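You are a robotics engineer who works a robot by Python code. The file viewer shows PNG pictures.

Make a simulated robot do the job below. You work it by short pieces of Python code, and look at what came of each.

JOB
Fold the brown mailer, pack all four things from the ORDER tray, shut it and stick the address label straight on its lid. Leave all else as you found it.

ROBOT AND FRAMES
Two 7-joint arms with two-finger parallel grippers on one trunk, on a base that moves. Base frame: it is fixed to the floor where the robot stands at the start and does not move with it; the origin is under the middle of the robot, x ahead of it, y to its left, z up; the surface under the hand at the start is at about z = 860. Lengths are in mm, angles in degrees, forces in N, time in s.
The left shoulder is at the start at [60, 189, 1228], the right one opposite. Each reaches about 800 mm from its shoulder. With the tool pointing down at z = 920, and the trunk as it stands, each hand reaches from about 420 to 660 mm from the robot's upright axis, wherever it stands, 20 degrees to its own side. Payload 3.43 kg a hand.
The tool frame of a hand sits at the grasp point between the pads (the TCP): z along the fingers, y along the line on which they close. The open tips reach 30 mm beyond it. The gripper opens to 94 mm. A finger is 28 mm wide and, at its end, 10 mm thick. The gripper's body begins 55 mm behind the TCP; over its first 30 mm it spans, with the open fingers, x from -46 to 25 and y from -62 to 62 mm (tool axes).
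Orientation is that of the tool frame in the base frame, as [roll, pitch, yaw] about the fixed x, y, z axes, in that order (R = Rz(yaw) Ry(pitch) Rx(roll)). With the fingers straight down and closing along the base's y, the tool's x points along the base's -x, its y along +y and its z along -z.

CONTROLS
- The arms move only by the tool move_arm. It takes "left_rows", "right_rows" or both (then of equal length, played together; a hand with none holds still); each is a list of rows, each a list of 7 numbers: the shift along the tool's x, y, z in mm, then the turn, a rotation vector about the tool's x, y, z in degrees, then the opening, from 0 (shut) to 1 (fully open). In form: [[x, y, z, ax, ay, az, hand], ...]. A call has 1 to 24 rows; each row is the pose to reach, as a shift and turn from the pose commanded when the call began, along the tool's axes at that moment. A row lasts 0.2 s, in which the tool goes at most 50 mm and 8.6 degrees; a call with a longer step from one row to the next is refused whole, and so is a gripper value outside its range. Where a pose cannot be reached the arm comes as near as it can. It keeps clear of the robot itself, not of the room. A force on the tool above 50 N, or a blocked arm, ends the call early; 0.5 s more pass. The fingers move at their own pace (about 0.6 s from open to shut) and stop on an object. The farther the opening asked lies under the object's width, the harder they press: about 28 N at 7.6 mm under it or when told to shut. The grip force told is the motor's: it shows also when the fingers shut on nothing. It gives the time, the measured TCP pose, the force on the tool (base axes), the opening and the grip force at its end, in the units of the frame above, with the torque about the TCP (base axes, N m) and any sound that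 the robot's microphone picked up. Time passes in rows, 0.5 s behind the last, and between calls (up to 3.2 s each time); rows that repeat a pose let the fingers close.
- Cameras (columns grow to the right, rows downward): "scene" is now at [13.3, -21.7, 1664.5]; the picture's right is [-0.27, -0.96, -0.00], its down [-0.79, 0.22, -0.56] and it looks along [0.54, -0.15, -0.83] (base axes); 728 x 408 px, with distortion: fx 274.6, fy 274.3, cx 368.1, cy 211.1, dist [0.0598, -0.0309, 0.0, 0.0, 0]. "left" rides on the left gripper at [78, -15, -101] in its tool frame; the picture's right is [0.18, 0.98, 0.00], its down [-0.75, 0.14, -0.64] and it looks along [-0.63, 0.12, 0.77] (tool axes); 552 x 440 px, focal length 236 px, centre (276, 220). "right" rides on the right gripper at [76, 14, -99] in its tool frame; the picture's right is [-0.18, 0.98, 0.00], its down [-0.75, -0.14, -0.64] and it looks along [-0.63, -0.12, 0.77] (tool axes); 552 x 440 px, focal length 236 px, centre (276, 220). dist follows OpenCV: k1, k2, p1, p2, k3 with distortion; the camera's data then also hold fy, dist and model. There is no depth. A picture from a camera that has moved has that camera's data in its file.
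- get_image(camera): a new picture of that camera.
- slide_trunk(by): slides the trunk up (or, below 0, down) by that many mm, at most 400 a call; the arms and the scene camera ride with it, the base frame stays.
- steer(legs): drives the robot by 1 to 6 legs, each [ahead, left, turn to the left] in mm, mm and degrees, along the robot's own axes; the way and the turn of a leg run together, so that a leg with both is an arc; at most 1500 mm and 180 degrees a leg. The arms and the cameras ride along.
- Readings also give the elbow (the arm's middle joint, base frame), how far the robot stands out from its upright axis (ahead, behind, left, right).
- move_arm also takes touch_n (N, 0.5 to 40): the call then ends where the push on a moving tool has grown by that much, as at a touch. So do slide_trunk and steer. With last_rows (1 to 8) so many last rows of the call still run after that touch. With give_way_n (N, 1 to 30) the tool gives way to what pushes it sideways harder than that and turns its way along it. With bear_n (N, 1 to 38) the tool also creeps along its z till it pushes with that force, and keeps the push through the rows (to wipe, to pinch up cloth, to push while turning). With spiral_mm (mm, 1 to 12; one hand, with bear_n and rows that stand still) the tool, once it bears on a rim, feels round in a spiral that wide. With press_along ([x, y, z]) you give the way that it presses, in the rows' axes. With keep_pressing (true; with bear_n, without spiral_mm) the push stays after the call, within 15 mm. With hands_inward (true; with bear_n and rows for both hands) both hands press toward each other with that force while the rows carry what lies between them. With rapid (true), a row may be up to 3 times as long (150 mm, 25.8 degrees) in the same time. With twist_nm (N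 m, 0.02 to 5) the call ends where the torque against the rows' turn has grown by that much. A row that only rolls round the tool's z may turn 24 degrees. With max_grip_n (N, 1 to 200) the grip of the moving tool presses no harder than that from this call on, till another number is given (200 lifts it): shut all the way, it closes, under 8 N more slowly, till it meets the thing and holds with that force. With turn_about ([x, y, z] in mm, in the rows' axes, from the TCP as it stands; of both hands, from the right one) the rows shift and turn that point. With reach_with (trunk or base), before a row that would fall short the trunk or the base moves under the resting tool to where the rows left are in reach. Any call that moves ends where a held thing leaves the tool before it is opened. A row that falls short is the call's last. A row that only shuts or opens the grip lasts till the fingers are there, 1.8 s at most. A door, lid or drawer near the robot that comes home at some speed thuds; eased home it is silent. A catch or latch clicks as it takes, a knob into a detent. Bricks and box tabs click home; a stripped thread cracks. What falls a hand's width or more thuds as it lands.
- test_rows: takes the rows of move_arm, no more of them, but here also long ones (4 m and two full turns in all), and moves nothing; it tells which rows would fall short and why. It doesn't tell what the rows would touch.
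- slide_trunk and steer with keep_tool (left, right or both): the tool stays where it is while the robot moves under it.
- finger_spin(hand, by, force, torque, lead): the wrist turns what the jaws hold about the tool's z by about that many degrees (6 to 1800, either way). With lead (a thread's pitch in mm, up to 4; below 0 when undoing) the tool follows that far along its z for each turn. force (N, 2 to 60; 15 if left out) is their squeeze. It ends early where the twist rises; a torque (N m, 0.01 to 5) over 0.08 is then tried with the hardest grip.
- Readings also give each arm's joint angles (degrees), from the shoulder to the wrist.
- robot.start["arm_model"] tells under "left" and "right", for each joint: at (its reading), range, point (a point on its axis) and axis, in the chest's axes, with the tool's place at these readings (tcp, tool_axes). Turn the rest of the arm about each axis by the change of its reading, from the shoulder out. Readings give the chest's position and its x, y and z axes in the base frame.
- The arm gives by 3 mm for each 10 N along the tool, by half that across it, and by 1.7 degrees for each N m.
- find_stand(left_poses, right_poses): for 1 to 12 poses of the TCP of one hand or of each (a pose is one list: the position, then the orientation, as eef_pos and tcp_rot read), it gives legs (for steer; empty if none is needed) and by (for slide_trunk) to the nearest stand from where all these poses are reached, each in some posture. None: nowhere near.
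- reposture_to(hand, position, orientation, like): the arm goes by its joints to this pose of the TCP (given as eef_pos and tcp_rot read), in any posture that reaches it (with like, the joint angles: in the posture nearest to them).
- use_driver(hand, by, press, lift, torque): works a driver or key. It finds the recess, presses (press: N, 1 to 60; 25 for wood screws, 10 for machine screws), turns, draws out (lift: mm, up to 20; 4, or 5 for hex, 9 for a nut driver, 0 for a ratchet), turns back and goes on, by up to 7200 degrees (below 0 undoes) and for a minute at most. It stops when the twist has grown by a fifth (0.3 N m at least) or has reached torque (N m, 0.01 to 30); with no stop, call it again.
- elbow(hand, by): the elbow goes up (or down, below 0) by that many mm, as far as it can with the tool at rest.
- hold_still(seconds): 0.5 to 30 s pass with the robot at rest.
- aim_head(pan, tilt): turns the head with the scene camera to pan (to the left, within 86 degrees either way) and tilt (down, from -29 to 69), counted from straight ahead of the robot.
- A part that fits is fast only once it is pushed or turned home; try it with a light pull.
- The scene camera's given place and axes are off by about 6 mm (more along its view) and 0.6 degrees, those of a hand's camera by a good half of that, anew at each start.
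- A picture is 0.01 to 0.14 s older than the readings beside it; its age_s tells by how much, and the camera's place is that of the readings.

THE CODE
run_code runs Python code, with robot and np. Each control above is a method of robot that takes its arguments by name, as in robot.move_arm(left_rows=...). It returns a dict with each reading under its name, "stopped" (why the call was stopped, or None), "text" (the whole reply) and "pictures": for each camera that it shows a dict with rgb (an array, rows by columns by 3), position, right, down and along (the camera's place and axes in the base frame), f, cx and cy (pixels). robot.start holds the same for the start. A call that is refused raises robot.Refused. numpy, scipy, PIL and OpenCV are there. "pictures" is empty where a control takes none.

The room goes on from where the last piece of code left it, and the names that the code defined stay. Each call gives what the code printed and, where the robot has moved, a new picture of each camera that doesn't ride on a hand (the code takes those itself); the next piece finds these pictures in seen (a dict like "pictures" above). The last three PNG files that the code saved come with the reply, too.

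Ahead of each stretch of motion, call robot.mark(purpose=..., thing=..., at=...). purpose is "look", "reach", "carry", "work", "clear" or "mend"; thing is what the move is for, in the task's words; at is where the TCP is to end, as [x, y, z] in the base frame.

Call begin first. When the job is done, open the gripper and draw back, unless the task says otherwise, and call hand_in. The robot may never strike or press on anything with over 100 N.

Request:
begin()

```text
The code runs in /workdir/runs/start0.
t: 0.0
left_eef_pos: [347.6, -47.6, 1156.5]
left_tcp_rot: [180.0, 0.0, -180.0]
left_contact_force: [-0.5, 0.2, 0.1]
left_torque: [-0.01, -0.03, 0.01]
left_gripper_width: 93.9
left_finger_force: 0.0
left_joint angles: [-39.4, 15.4, 9.9, 104.8, 0.0, 49.9, 39.4]
left_elbow: [167.7, 98.7, 1508.0]
right_eef_pos: [291.7, -293.9, 1120.8]
right_tcp_rot: [-179.9, 0.0, 179.9]
right_contact_force: [0.2, 0.4, 0.0]
right_torque: [0.01, 0.04, -0.04]
right_gripper_width: 94.0
right_finger_force: 0.1
right_joint angles: [24.3, -1.6, 17.4, 130.0, 0.0, 34.2, -24.3]
right_elbow: [124.7, -217.2, 1531.2]
trunk travel left (down, up): [-800.0, 190.0]
robot x, y, heading: [0.9, 1.8, -0.2]
stands out: [401.0, 230.0, 280.0, 356.0]
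chest position: [1.1, -0.4, 1228.6]
chest axes: [[1.0, 0.0, -0.0008], [0.0, 1.0, 0.0009], [0.0008, -0.0009, 1.0]]
head pan, tilt: [-15.7, 55.6]
at 0 s; pictures: scene
```

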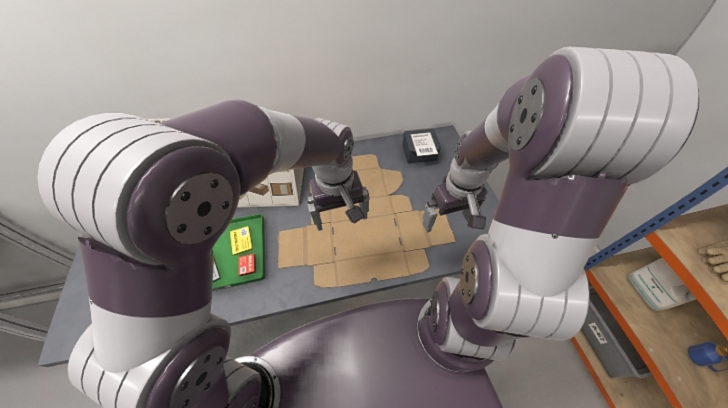

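```python
from PIL import Image
import json
print(robot.start.keys())
print({k:v for k,v in robot.start.items() if k not in('pictures','text')})
def snap(cam,name=None,scale=2):
    r=robot.get_image(camera=cam)
    p=r['pictures'][cam]
    im=Image.fromarray(p['rgb'])
    im=im.resize((im.width*scale,im.height*scale),Image.LANCZOS)
    im.save(name or f'{cam}.png')
    return p
P={}
for c in ['scene','left','right']:
    P[c]=snap(c)
    print({k:v for k,v in P[c].items() if k!='rgb'})
```

```text
dict_keys(['stopped', 'text', 't', 'left_eef_pos', 'left_tcp_rot', 'left_contact_force', 'left_torque', 'left_gripper_width', 'left_finger_force', 'left_joint angles', 'left_elbow', 'right_eef_pos', 'right_tcp_rot', 'right_contact_force', 'right_torque', 'right_gripper_width', 'right_finger_force', 'right_joint angles', 'right_elbow', 'trunk travel left (down, up)', 'robot x, y, heading', 'stands out', 'chest position', 'chest axes', 'head pan, tilt', 'pictures', 'arm_model'])
{'stopped': None, 't': 0.0, 'left_eef_pos': [347.6, -47.6, 1156.5], 'left_tcp_rot': [180.0, 0.0, -180.0], 'left_contact_force': [-0.5, 0.2, 0.1], 'left_torque': [-0.01, -0.03, 0.01], 'left_gripper_width': 93.9, 'left_finger_force': 0.0, 'left_joint angles': [-39.4, 15.4, 9.9, 104.8, 0.0, 49.9, 39.4], 'left_elbow': [167.7, 98.7, 1508.0], 'right_eef_pos': [291.7, -293.9, 1120.8], 'right_tcp_rot': [-179.9, 0.0, 179.9], 'right_contact_force': [0.2, 0.4, 0.0], 'right_torque': [0.01, 0.04, -0.04], 'right_gripper_width': 94.0, 'right_finger_force': 0.1, 'right_joint angles': [24.3, -1.6, 17.4, 130.0, 0.0, 34.2, -24.3], 'right_elbow': [124.7, -217.2, 1531.2], 'trunk travel left (down, up)': [-800.0, 190.0], 'robot x, y, heading': [0.9, 1.8, -0.2], 'stands out': [401.0, 230.0, 280.0, 356.0], 'chest position': [1.1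, -0.4, 1228.6], 'chest axes': [[1.0, 0.0, -0.0008], [0.0, 1.0, 0.0009], [0.0008, -0.0009, 1.0]], 'head pan, tilt': [-15.7, 55.6], 'arm_model': {'left': {'at': [-39.45, 15.44, 9.86, 104.82, 0.0, 49.88, 39.44], 'range': [[-129.0, 129.0], [-18.0, 155.0], [-26.0, 95.0], [2.0, 147.0], [-164.0, 164.0], [-115.0, 55.0], [-172.0, 172.0]], 'point': [[59.1, 189.8, -99.7], [59.0, 189.9, 0.3], [91.5, 163.2, 153.4], [168.0, 100.3, 282.2], [236.4, 44.0, 253.1], [345.1, -45.5, 134.7], [345.2, -45.5, 64.7]], 'axis': [[-0.0008, 0.0009, 1.0], [0.6353, 0.7722, -0.0002], [0.6353, 0.7722, -0.0002], [0.6353, 0.7722, -0.0002], [-0.5911, 0.4864, 0.6434], [0.6353, 0.7722, -0.0001], [-0.0009, 0.001, 1.0]], 'slides': [False, False, False, False, False, False, False], 'tcp': [345.3, -45.7, -70.3], 'tool_axes': [[-1.0, 0.0001, -0.0009], [0.0001, 1.0, -0.001], [0.0009, -0.001, -1.0]]}, 'right': {'at': [24.33, -1.56, 17.4, 130.0, -0.01, 34.16, -24.33], 'range': [[-129.0, 129.0], [-18.0, 155.0], [-26.0, 95.0], [2.0, 147.0], [-164.0, 164.0], [-115.0, 55.0], [-172.0, 172.0]], 'point': [[59.1, -187.8, -99.4], [59.0, -187.8, 0.6], [54.9, -185.8, 159.3], [124.7, -217.3, 302.7], [195.2, -249.2, 250.6], [289.4, -291.9, 98.5], [289.5, -292.0, 28.5]], 'axis': [[0.0008, -0.0009, -1.0], [0.412, 0.9112, -0.0005], [0.412, 0.9112, -0.0005], [0.412, 0.9112, -0.0005], [0.5124, -0.2321, -0.8268], [0.412, 0.9112, -0.0005], [0.0008, -0.0009, -1.0]], 'slides': [False, False, False, False, False, False, False], 'tcp': [289.6, -292.1, -106.5], 'tool_axes': [[-1.0, -0.0001, -0.0008], [-0.0001, 1.0, -0.0009], [0.0008, -0.0009, -1.0]]}}}
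{'position': array([  13.3,  -21.7, 1664.5]), 'right': array([-2.707e-01, -9.627e-01, -6.000e-04]), 'down': array([-0.7946,  0.2238, -0.5644]), 'along': array([ 0.5434, -0.1523, -0.8255]), 'f': 274.6, 'cx': 368.1, 'cy': 211.1, 'fy': 274.3, 'dist': array([ 0.0598, -0.0309,  0.    ,  0.    ,  0.    ]), 'model': 'radial', 'age_s': 0.104}
{'position': array([ 271.1,  -62.5, 1257.1]), 'right': array([-1.838e-01,  9.829e-01,  7.000e-04]), 'down': array([0.754 , 0.1405, 0.6418]), 'along': array([ 0.6307,  0.1184, -0.7668]), 'f': 236.0, 'cx': 276.0, 'cy': 220.0, 'age_s': 0.068}
{'position': array([ 214.8, -280.9, 1219.7]), 'right': array([0.1828, 0.9831, 0.0015]), 'down': array([ 0.7546, -0.1413,  0.6408]), 'along': array([ 0.6302, -0.116 , -0.7677]), 'f': 236.0, 'cx': 276.0, 'cy': 220.0, 'age_s': 0.09}
at 0 s; pictures: scene.png, left.png, right.png
```

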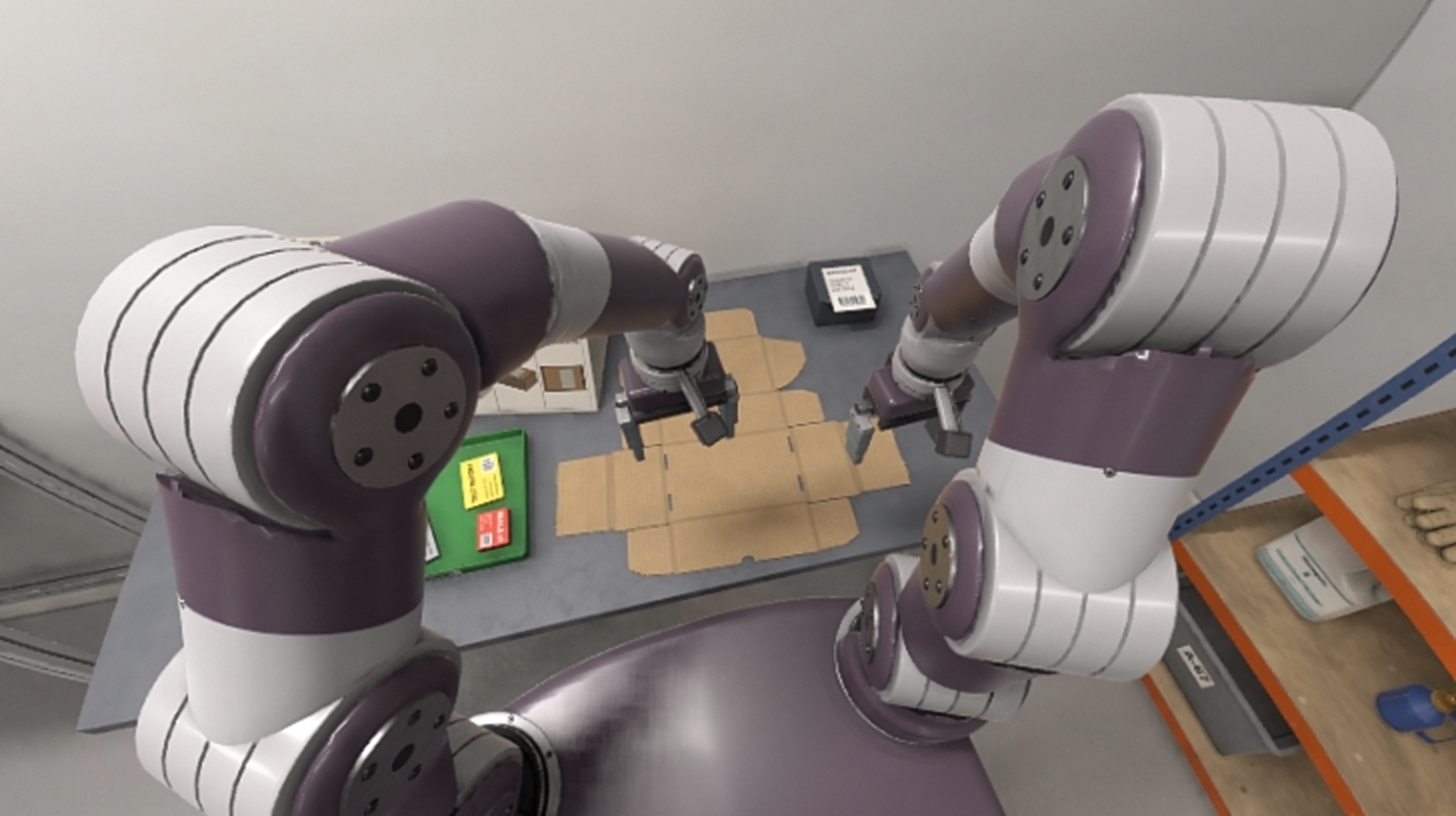

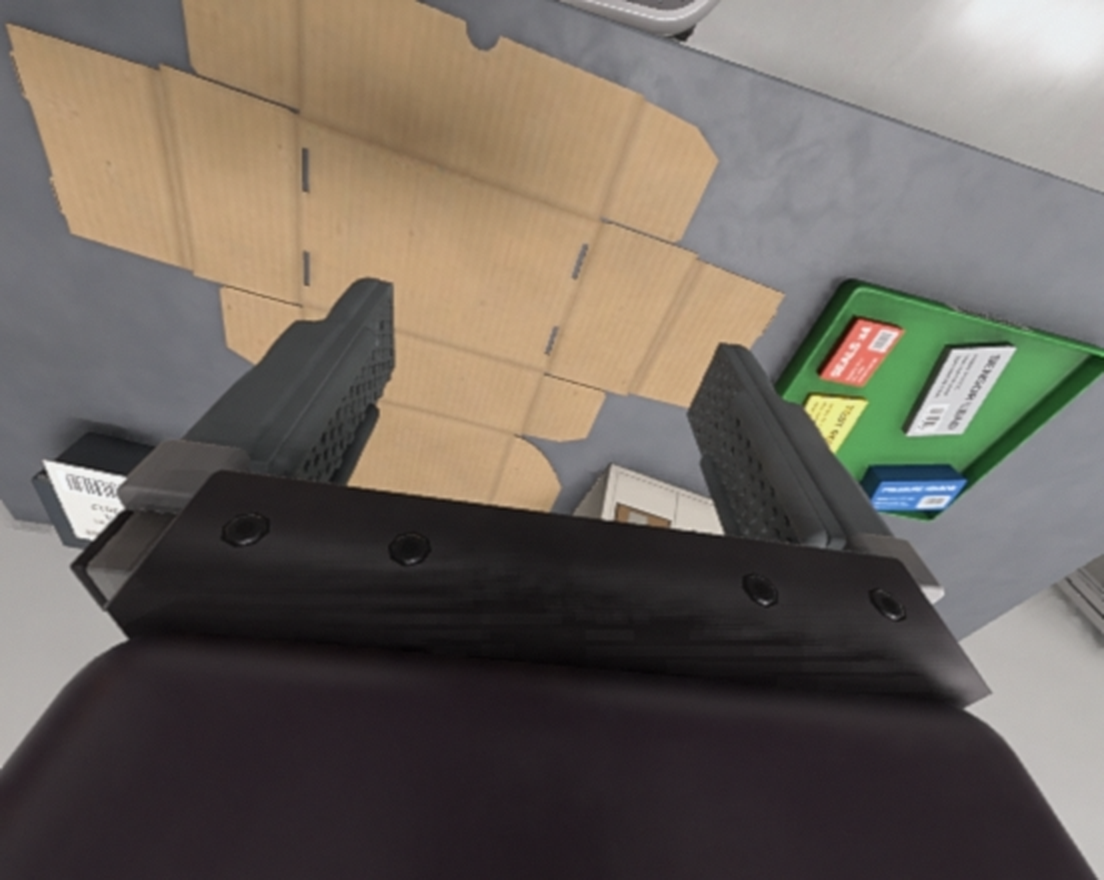

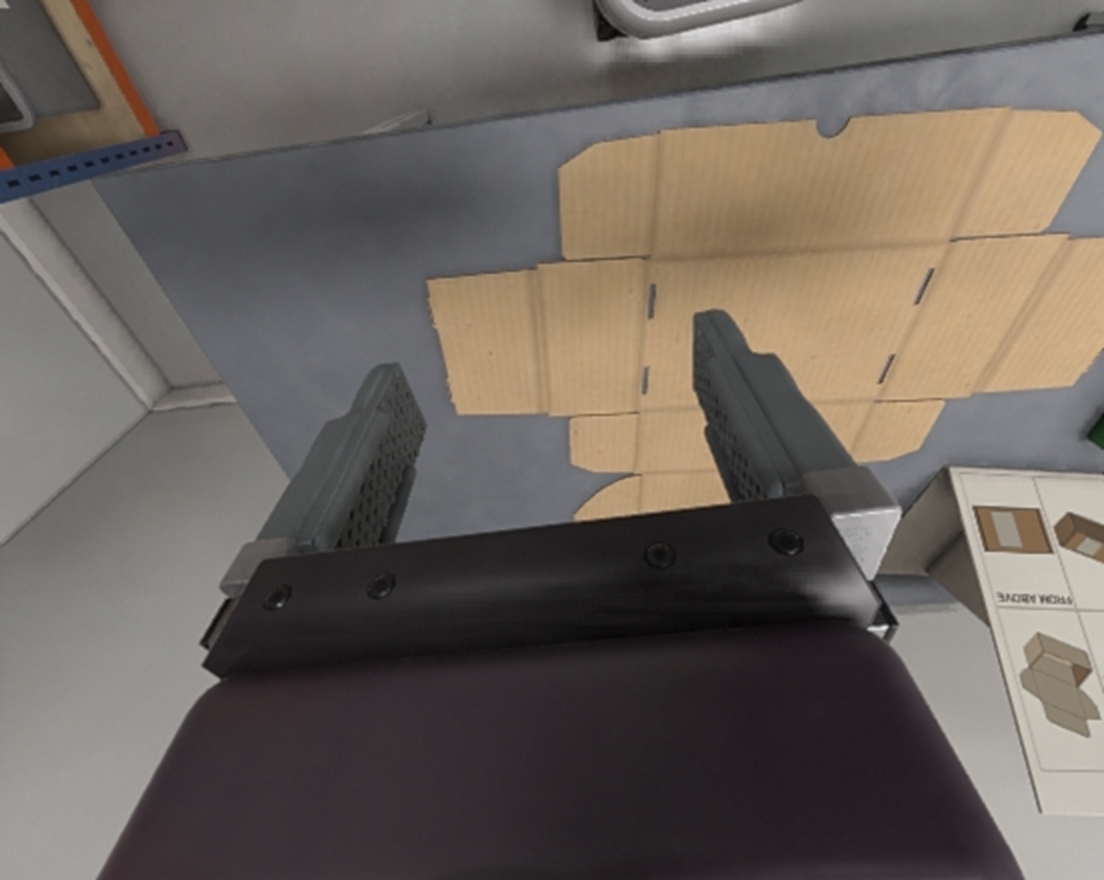

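```python
import cv2
from scipy.spatial.transform import Rotation as Rot
from PIL import ImageDraw
def avg(cam,n=4):
    ps=[robot.get_image(camera=cam)['pictures'][cam] for _ in range(n)]
    p=dict(ps[-1]); p['rgb']=np.mean([q['rgb'].astype(float) for q in ps],0).round().astype(np.uint8)
    return p
def proj(p,X):
    X=np.asarray(X,float); d=X-p['position']
    z=d@p['along']; x=d@p['right']/z; y=d@p['down']/z
    if 'dist' in p:
        k=p['dist']; r2=x*x+y*y; s=1+k[0]*r2+k[1]*r2*r2; x=x*s;y=y*s
    return np.stack([p['cx']+p['f']*x,p['cy']+p.get('fy',p['f'])*y],-1)
def ray(p,u,v):
    x=(u-p['cx'])/p['f']; y=(v-p['cy'])/p.get('fy',p['f'])
    if 'dist' in p:
        k=p['dist']; x0,y0=x,y
        for _ in range(20):
            r2=x*x+y*y; s=1+k[0]*r2+k[1]*r2*r2; x=x0/s;y=y0/s
    d=p['along']+x*p['right']+y*p['down']; return d/np.linalg.norm(d)
def hit(p,u,v,z=860):
    d=ray(p,u,v); return p['position']+d*(z-p['position'][2])/d[2]
def tri(obs):
    A=np.zeros((3,3));b=np.zeros(3)
    for p,u,v in obs:
        d=ray(p,u,v); M=np.eye(3)-np.outer(d,d); A+=M; b+=M@p['position']
    X=np.linalg.solve(A,b)
    return X,[np.round(proj(p,X)-[u,v],1) for p,u,v in obs]
def ortho(p,x0,x1,y0,y1,z=860,s=2,name='o.png',grid=50):
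    xs=x1-np.arange(int((x1-x0)*s))/s; ys=y1-np.arange(int((y1-y0)*s))/s
    X,Y=np.meshgrid(xs,ys,indexing='ij')
    uv=proj(p,np.stack([X,Y,np.full_like(X,z)],-1)).astype(np.float32)
    o=cv2.remap(p['rgb'],uv[...,0],uv[...,1],cv2.INTER_CUBIC)
    im=Image.fromarray(o); d=ImageDraw.Draw(im,'RGBA')
    if grid:
        for x in range(int(np.ceil(x0/grid)*grid),int(x1)+1,grid):
            d.line([(0,(x1-x)*s),(im.width,(x1-x)*s)],fill=(0,255,255,70)); d.text((2,(x1-x)*s),str(x),fill=(255,255,0,255))
        for y in range(int(np.ceil(y0/grid)*grid),int(y1)+1,grid):
            d.line([((y1-y)*s,0),((y1-y)*s,im.height)],fill=(0,255,255,70)); d.text(((y1-y)*s+2,2),str(y),fill=(255,255,0,255))
    if name: im.save(name)
    return im
def crop(p,u0,v0,u1,v1,s=6,name='c.png'):
    im=Image.fromarray(p['rgb'][v0:v1,u0:u1]); im=im.resize((im.width*s,im.height*s),Image.BICUBIC); im.save(name); return im
P0={c:avg(c) for c in ['scene','left','right']}
for c in P0: ortho(P0[c],200,900,-550,450,z=862,s=1.5,name=f'o_{c}.png')
```

```text
at 0 s; pictures: o_scene.png, o_left.png, o_right.png
```

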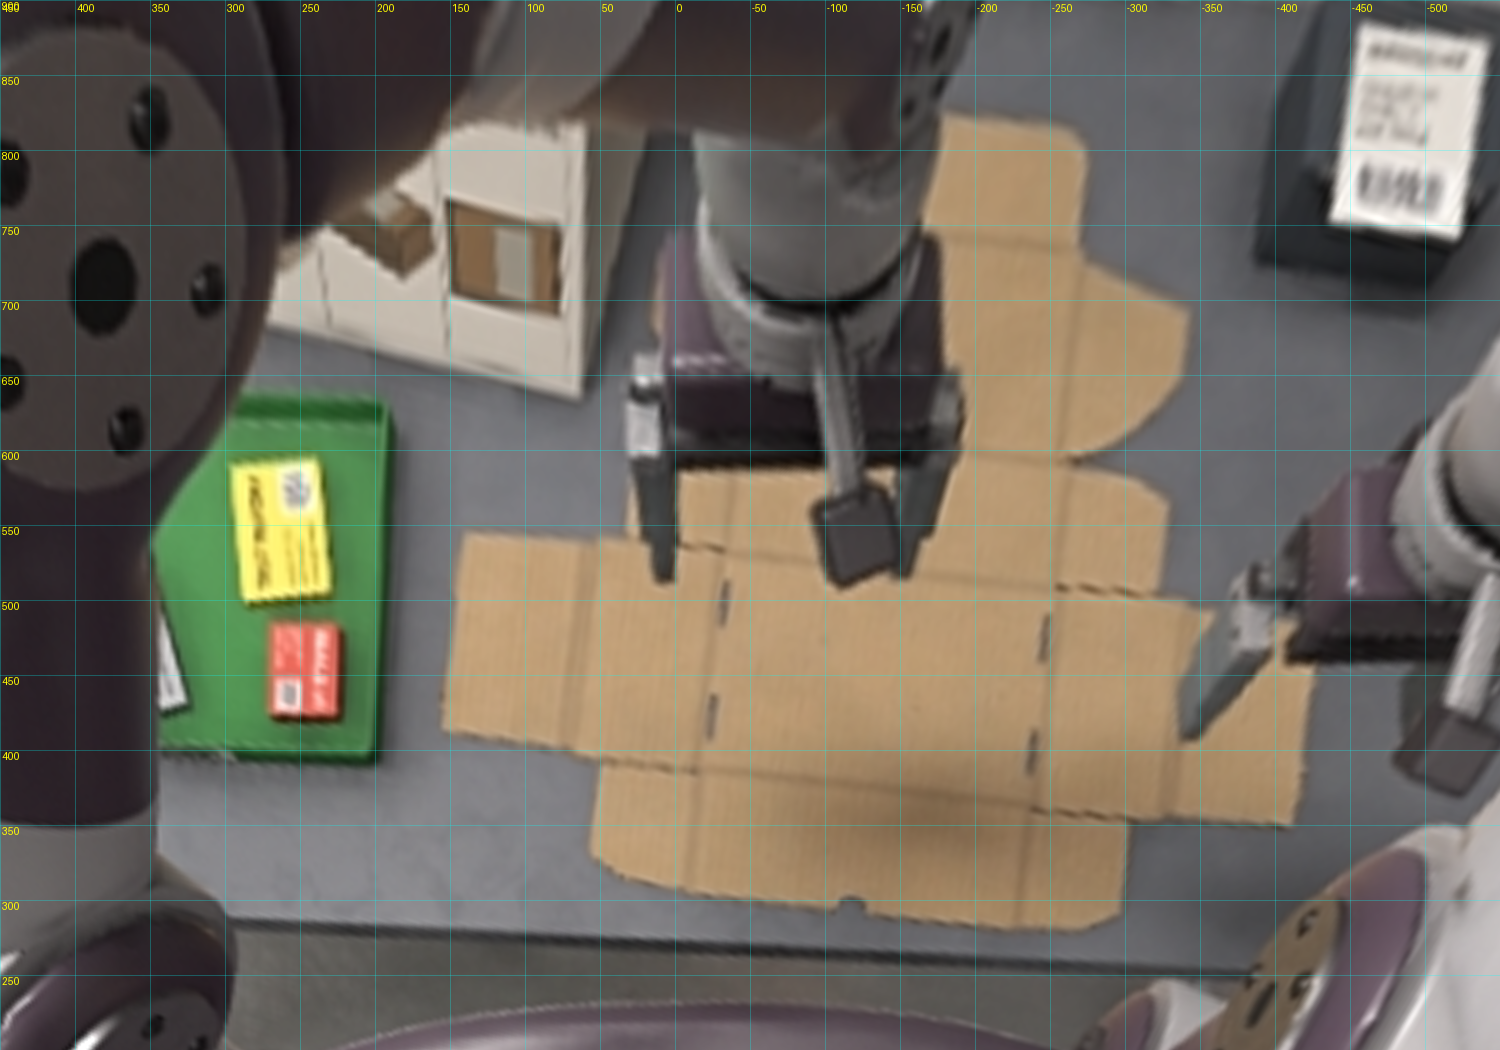

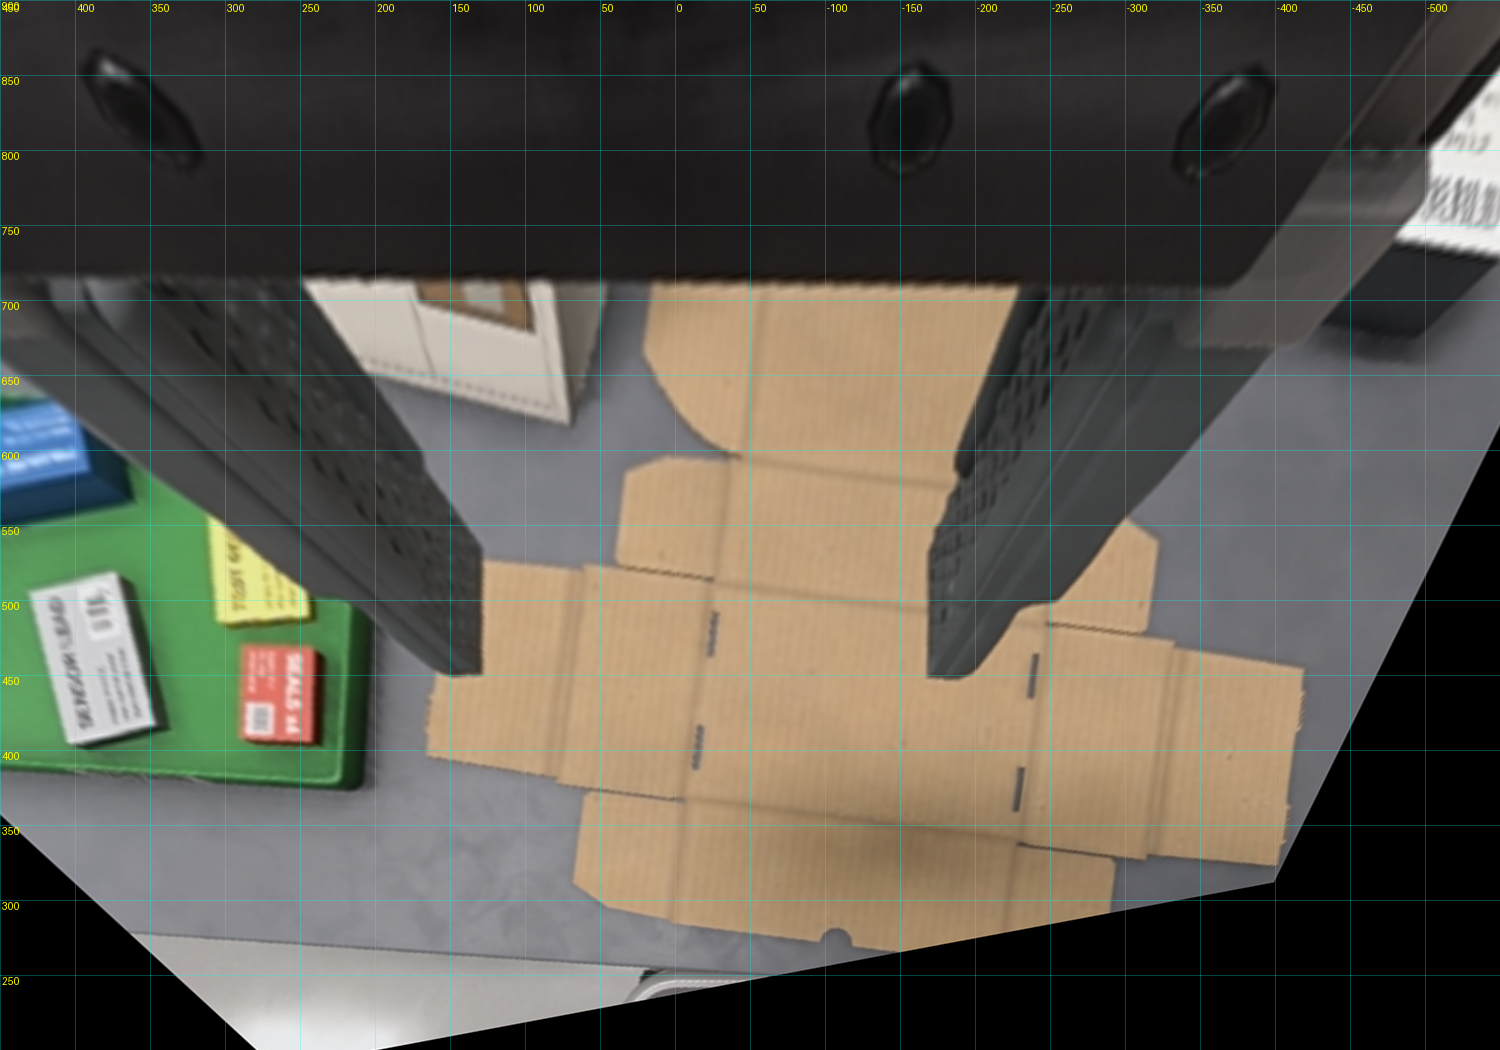

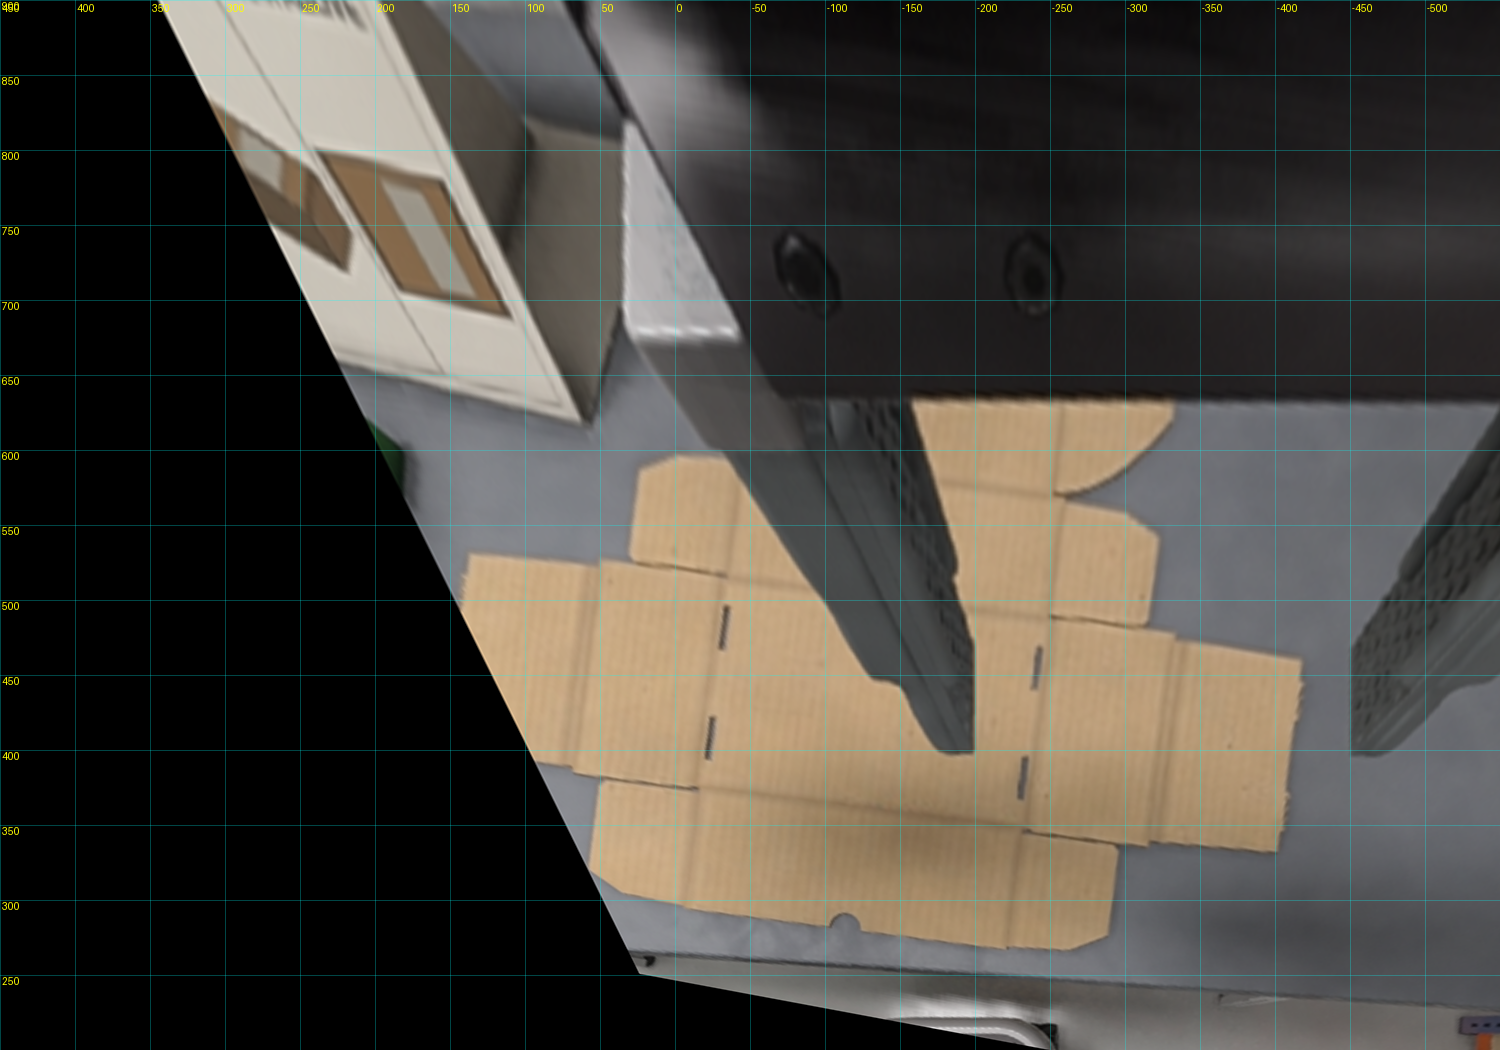

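```python
im=crop(P0['right'],440,220,552,420,s=6,name='c1.png'); im.rotate(180).save('c1.png')
crop(P0['scene'],220,110,470,300,s=6,name='c2.png')
crop(P0['left'],370,120,552,280,s=6,name='c3.png')
```

```text
at 0 s; pictures: c1.png, c2.png, c3.png
```

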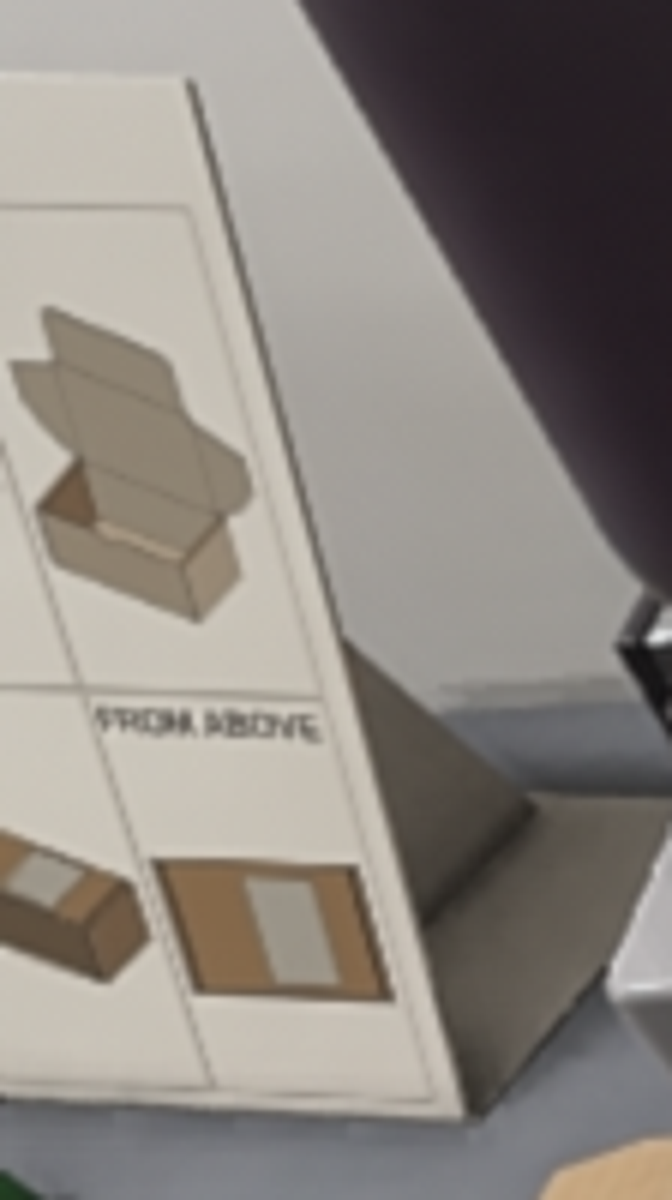

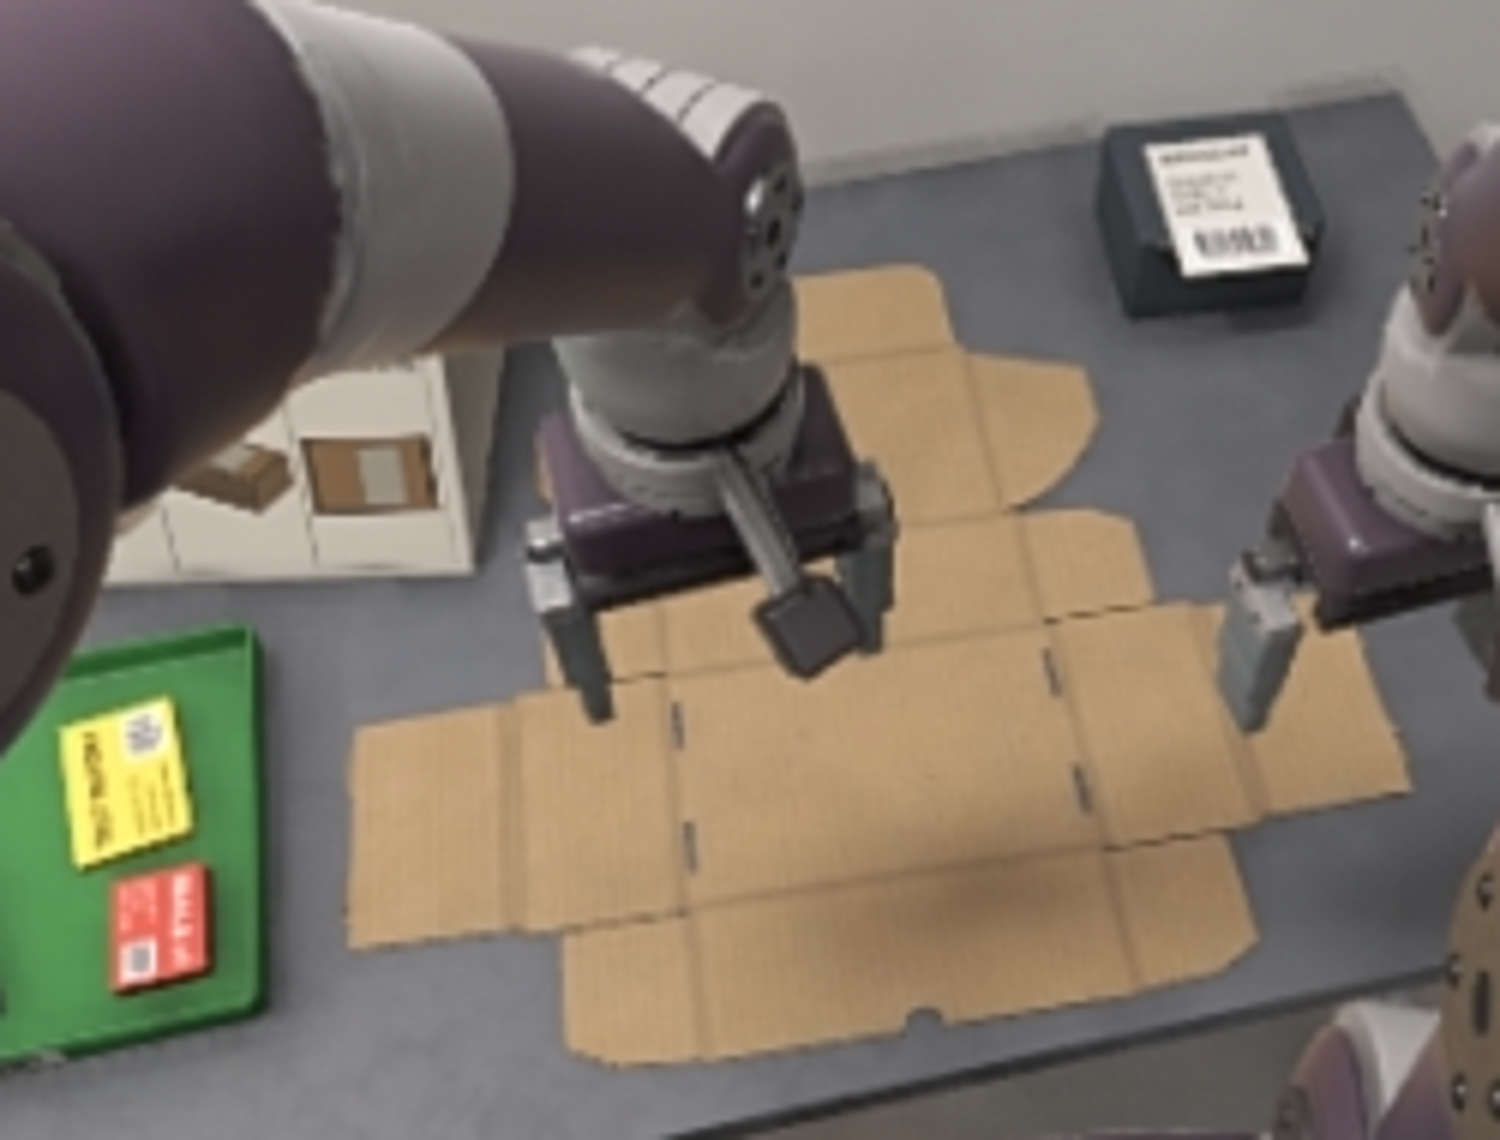

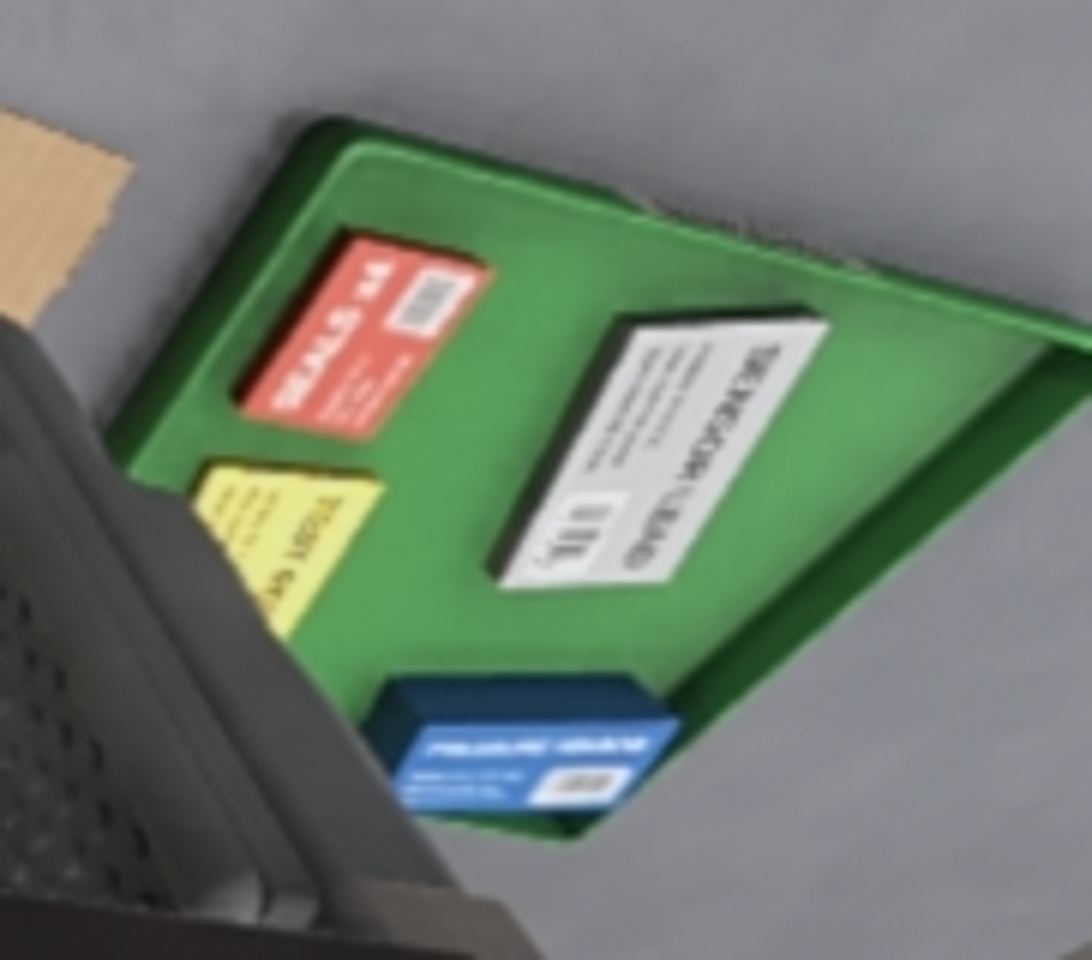

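```python
def R_of(rpy): return Rot.from_euler('xyz',rpy,degrees=True).as_matrix()
def rpy_of(R): return Rot.from_matrix(R).as_euler('xyz',degrees=True)
def unit(v): v=np.asarray(v,float); return v/np.linalg.norm(v)
def Rzy(z,y):
    z=unit(z); y=np.asarray(y,float); y=unit(y-z*(y@z)); return np.column_stack([np.cross(y,z),y,z])
def rot(axis,deg): return Rot.from_rotvec(unit(axis)*np.radians(deg)).as_matrix()
AM=robot.start['arm_model']
def fk(h,q,chest=None):
    m=AM[h]; R=np.eye(3); t=np.zeros(3); pts=[]
    for i in range(7):
        a=np.array(m['axis'][i]); p=np.array(m['point'][i])
        pts.append(R@p+t)
        Ri=rot(a,q[i]-m['at'][i]); t=t+R@(p-Ri@p); R=R@Ri
    c=np.array(chest if chest is not None else S['chest position'])
    return R@np.array(m['tcp'])+t+c, R@np.array(m['tool_axes']).T, np.array(pts)+c
S=dict(robot.start)
print(fk('left',S['left_joint angles'])[:2])
big={}
for c in ['left','right']:
    im=Image.fromarray(P0[c]['rgb'][0:260]).resize((552*3,260*3),Image.BICUBIC); im.save(f'b_{c}.png')
```

```text
(array([ 346.5625661 ,  -45.81492805, 1158.40934924]), array([[-1.00000000e+00, -7.45679206e-05,  9.00087255e-04],
       [-7.45678961e-05,  1.00000000e+00, -9.99912665e-04],
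       [-8.99912696e-04, -1.00006979e-03, -1.00000000e+00]]))
at 0 s; pictures: b_left.png, b_right.png
```

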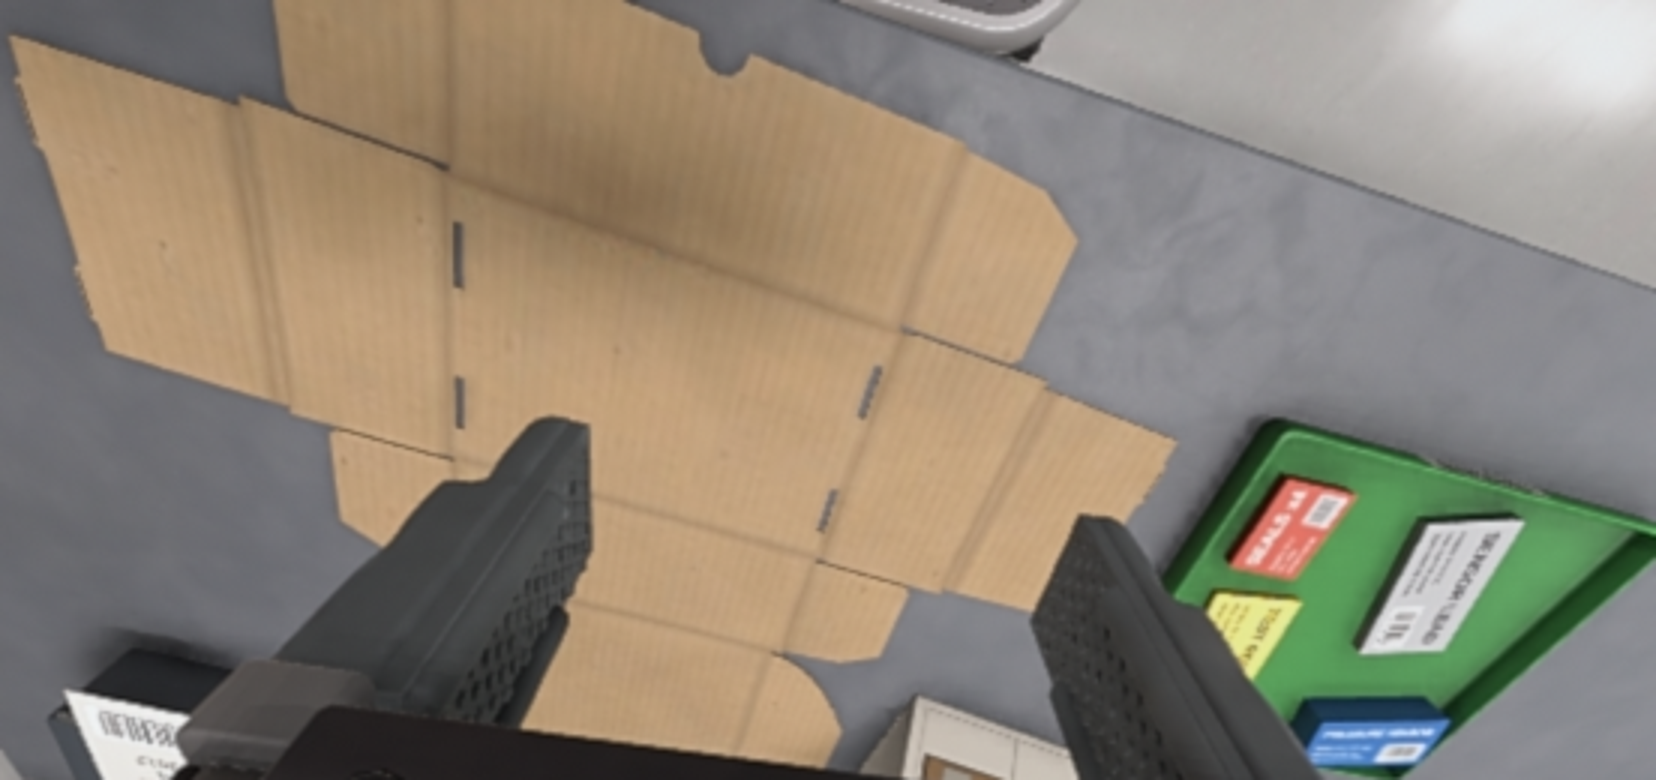

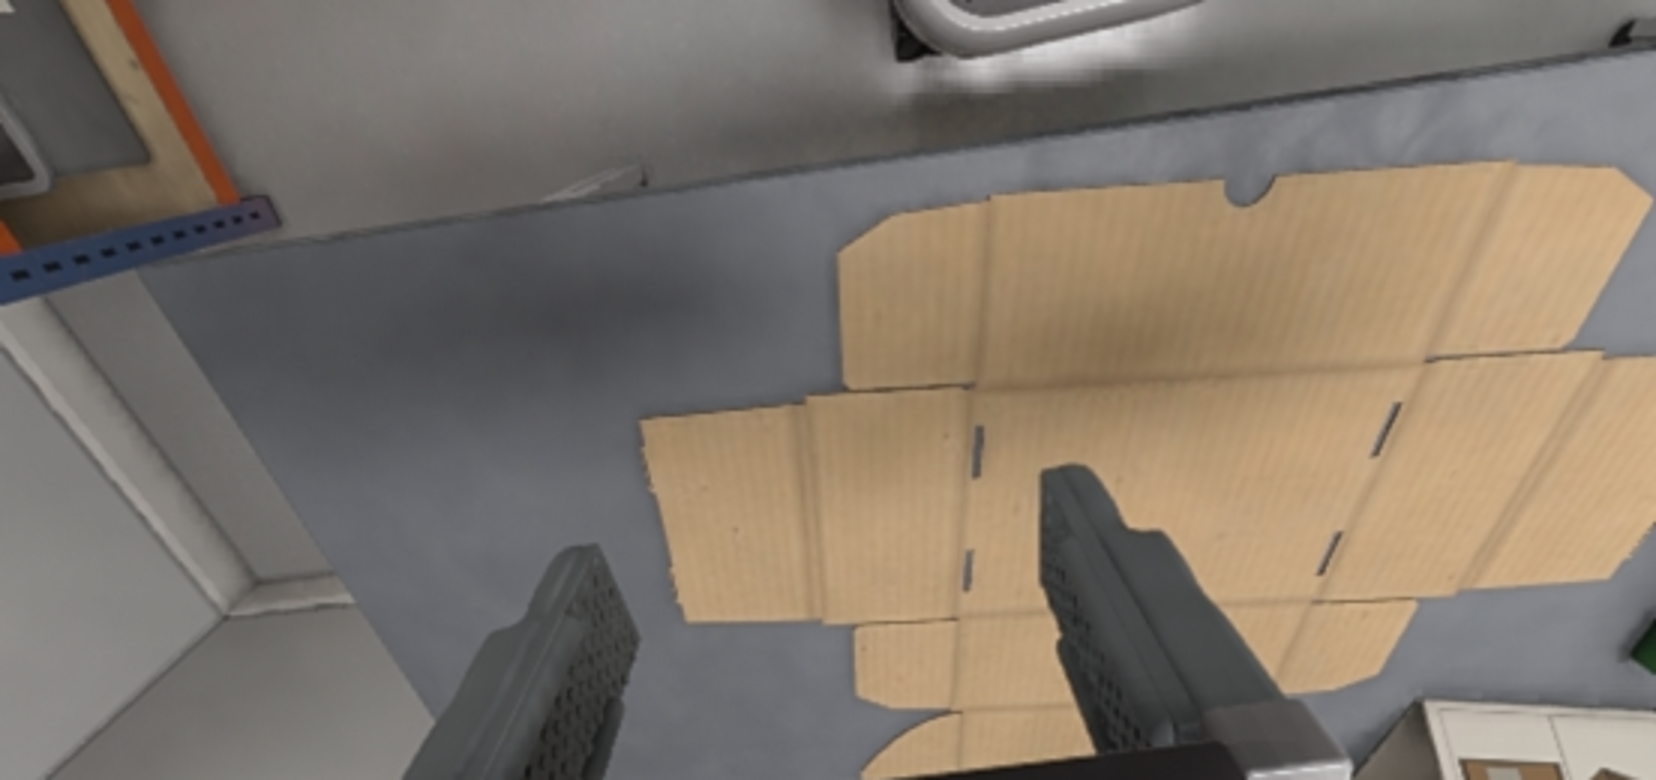

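```python
C={'slotRF_f':(458,222,979,426),'slotRF_b':(459,289,977,477),'slotRB_f':(460,377,969,550),'slotRB_b':(460,428,967,591),
'slotLF_f':(878,367,1398,402),'slotLF_b':(862,418,1375,456),'slotLB_f':(834,490,1339,532),'slotLB_b':(821,531,1321,575),
'Rin_f':(10,35,640,420),'Rin_b':(106,349,686,621),'Rout_f':(240,95,806,396),'Rout_b':(291,412,824,624),
'Lout_f':(1046,381,1603,350),'Lout_b':(941,593,1455,595),'F_L':(966,144,1516,160),'earLF1':(1045,188,1617,169),'earLF2':(1078,239,1652,202),
'notchL':(750,54,1275,175),'notchR':(698,32,1225,181),'earLB1':(907,590,1417,601),'earLB2':(880,657,1382,674),'earRB1':(331,432,855,628),'earRB2':(340,519,857,696),'card':(918,696,1423,701)}
for k,(a,b,c,d) in C.items():
    X,e=tri([(P0['left'],a/3-.33,b/3-.33),(P0['right'],c/3-.33,d/3-.33)])
    print(k,X.round(1),e)
```

```text
slotRF_f [ 363.4 -228.8  861.4] [array([-1. ,  2.9]), array([ 0.6, -2.9])]
slotRF_b [ 392.4 -231.8  862.1] [array([-0.8,  1.9]), array([ 0.4, -2. ])]
slotRB_f [ 438.4 -238.5  860.3] [array([-0.8,  1.7]), array([ 0.3, -1.7])]
slotRB_b [ 466.9 -241.7  861.6] [array([-0.6,  1.2]), array([ 0.2, -1.3])]
slotLF_f [394.8 -13.4 851.6] [array([-1.3,  2.3]), array([ 1.3, -2.8])]
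slotLF_b [424.6 -15.9 850.9] [array([-1.1,  2.1]), array([ 1.1, -2.5])]
slotLB_f [471.3 -23.2 851.5] [array([-0.8,  1.6]), array([ 0.7, -1.9])]
slotLB_b [501.3 -26.  851.4] [array([-0.8,  1.5]), array([ 0.5, -1.7])]
Rin_f [ 325.9 -396.1  870.4] [array([-0.8,  3.2]), array([ 0.2, -2.8])]
Rin_b [ 452.1 -413.2  870. ] [array([-0.6,  1. ]), array([ 0.2, -1. ])]
Rout_f [ 330.4 -312.7  866.1] [array([-0.9,  3.5]), array([ 0.4, -3.1])]
Rout_b [ 472.3 -331.   866.1] [array([-0.6,  1.2]), array([ 0.2, -1.2])]
Lout_f [386.7  82.2 848. ] [array([-1.8,  2.7]), array([ 2.3, -3.6])]
Lout_b [538.   66.5 845. ] [array([-0.8,  1.4]), array([ 0.6, -1.7])]
F_L [291.4   3.1 852.8] [array([-2.5,  4.6]), array([ 3.5, -5.8])]
earLF1 [301.2  44.2 856.3] [array([-3. ,  4.8]), array([ 4.5, -6.4])]
earLF2 [318.6  69.7 851.6] [array([-3. ,  4.4]), array([ 4.4, -6. ])]
notchL [277.9 -98.3 855.9] [array([-1.8,  5. ]), array([ 2.3, -5.4])]
notchR [ 275.3 -120.4  859.5] [array([-1.8,  5.5]), array([ 2.2, -5.7])]
earLB1 [537.2  41.7 847.8] [array([-0.6,  1. ]), array([ 0.4, -1.2])]
earLB2 [597.4  36.7 850.2] [array([-0.4,  0.8]), array([ 0.2, -0.9])]
earRB1 [ 481.  -312.9  864.2] [array([-0.5,  0.9]), array([ 0.2, -0.9])]
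earRB2 [ 537.8 -320.8  865.4] [array([-0.4,  0.7]), array([ 0.1, -0.7])]
card [633.3  76.  847.3] [array([-0.4,  0.8]), array([ 0.2, -0.9])]
at 0 s; pictures: none, as the robot has not moved
```

```python
from scipy.spatial.transform import Slerp
CMD={h:[np.array(S[h+'_eef_pos']),R_of(S[h+'_tcp_rot']),1.0] for h in('left','right')}
def meas(h): return np.array(S[h+'_eef_pos']),R_of(S[h+'_tcp_rot'])
def ang(R1,R2): return np.degrees(Rot.from_matrix(R1.T@R2).magnitude())
def interp(a,b,t):
    d=Rot.from_matrix(a[1].T@b[1]).as_rotvec()
    return [a[0]+(b[0]-a[0])*t,a[1]@Rot.from_rotvec(d*t).as_matrix(),a[2]+(b[2]-a[2])*t]
def W(h,p=None,R=None,g=None):
    c=CMD[h]; return [np.array(c[0] if p is None else p,float),c[1] if R is None else R,c[2] if g is None else g]
def path(h,wps,step=40,dang=7.5,start=None):
    out=[];a=start or CMD[h]
    for b in wps:
        b=[np.array(b[0],float),b[1],b[2]]
        n=int(max(1,np.ceil(max(np.linalg.norm(b[0]-a[0])/step,ang(a[1],b[1])/dang)-1e-6)))
        out+=[interp(a,b,(i+1)/n) for i in range(n)]; a=b
    return out
def rows_of(h,poses,base=None):
    p0,R0=(base or CMD[h])[:2]
    return [[*map(float,R0.T@(p-p0)),*map(float,np.degrees(Rot.from_matrix(R0.T@R).as_rotvec())),float(np.clip(g,0,1))] for p,R,g in poses]
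def status(hs=('left','right')):
    for h in hs:
        print(f" {h}: p{S[h+'_eef_pos']} r{S[h+'_tcp_rot']} F{S[h+'_contact_force']} T{S[h+'_torque']} w{S[h+'_gripper_width']} g{S[h+'_finger_force']} q{np.round(S[h+'_joint angles']).astype(int).tolist()}")
LOG=[]
def upd(r):
    global LAST
    LAST=r; S.update({k:v for k,v in r.items() if k not in('pictures',)})
def extra(r):
    keys=('left_','right_','t:','trunk travel','robot x','stands out','chest','head pan')
    ls=[l for l in r['text'].split('\n') if l.strip() and not l.startswith(keys)]
    return ' | '.join(ls)
def run(L=None,Rr=None,quiet=False,**kw):
    n=max(len(L or []),len(Rr or []))
    seq={}
    if L: seq['left']=L+[L[-1]]*(n-len(L))
    if Rr: seq['right']=Rr+[Rr[-1]]*(n-len(Rr))
    k=int(np.ceil(n/24)); m=int(np.ceil(n/k))
    for i in range(0,n,m):
        args={h+'_rows':rows_of(h,s[i:i+m]) for h,s in seq.items()}
        r=robot.move_arm(**args,**kw); upd(r); LOG.append(r['text'])
        for h,s in seq.items():
            last=s[i:i+m][-1]
            if r['stopped'] or 'bear_n' in kw or 'give_way_n' in kw:
                p,R=meas(h); CMD[h]=[p,R,last[2]]
            else: CMD[h]=[last[0].copy(),last[1].copy(),last[2]]
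        e=extra(r)
        if r['stopped'] or e: print('  t',r['t'],'stopped:',r['stopped'],'|',e)
        if r['stopped']: break
    if not quiet: status(seq.keys())
    return r
def test(h,poses,base=None):
    if len(poses)>24: poses=[poses[int(round(i))] for i in np.linspace(0,len(poses)-1,24)]
    r=robot.test_rows(**{h+'_rows':rows_of(h,poses,base)}); print(r['text'])
def look_dir(el,az): return np.array([np.cos(np.radians(el))*np.cos(np.radians(az)),np.cos(np.radians(el))*np.sin(np.radians(az)),np.sin(np.radians(el))])
Rl=Rzy(look_dir(-48,22),[-np.sin(np.radians(22)),np.cos(np.radians(22)),0])
pl=path('left',[[[480,150,1180],Rl,1.0]])
print(len(pl)); test('left',pl)
```

```text
7
every row is in reach
at 0 s; pictures: scene
```

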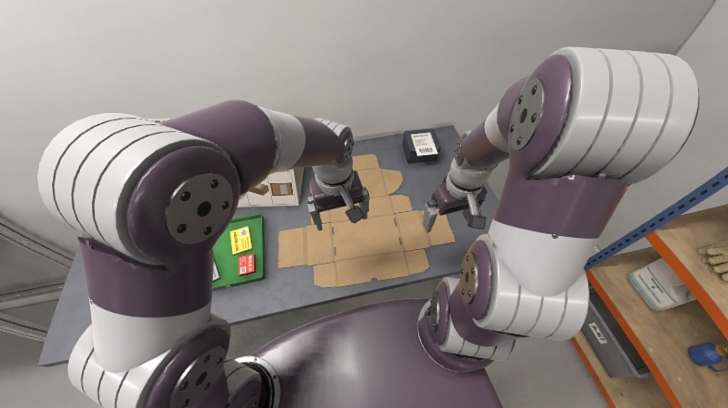

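```python
robot.mark(purpose='look',thing='folding card for the brown mailer',at=[480,150,1180])
run(L=pl)
PL1=avg('left'); 
Image.fromarray(PL1['rgb'][0:260]).resize((552*3,260*3),Image.BICUBIC).rotate(180).save('c1.png')
PS1=avg('scene'); crop(PS1,150,100,500,320,s=4,name='c2.png')
```

```text
t 2.0 stopped: None | left joints allow a turn about the tool's z of: [280.0, -80.0]
 left: p[479.9, 149.3, 1180.5] r[179.8, 41.8, -158.0] F[-0.7, -0.7, 0.0] T[-0.04, -0.02, 0.04] w93.9 g0.0 q[-17, -4, 32, 109, -74, 26, 103]
at 2 s; pictures: scene, c1.png, c2.png
```

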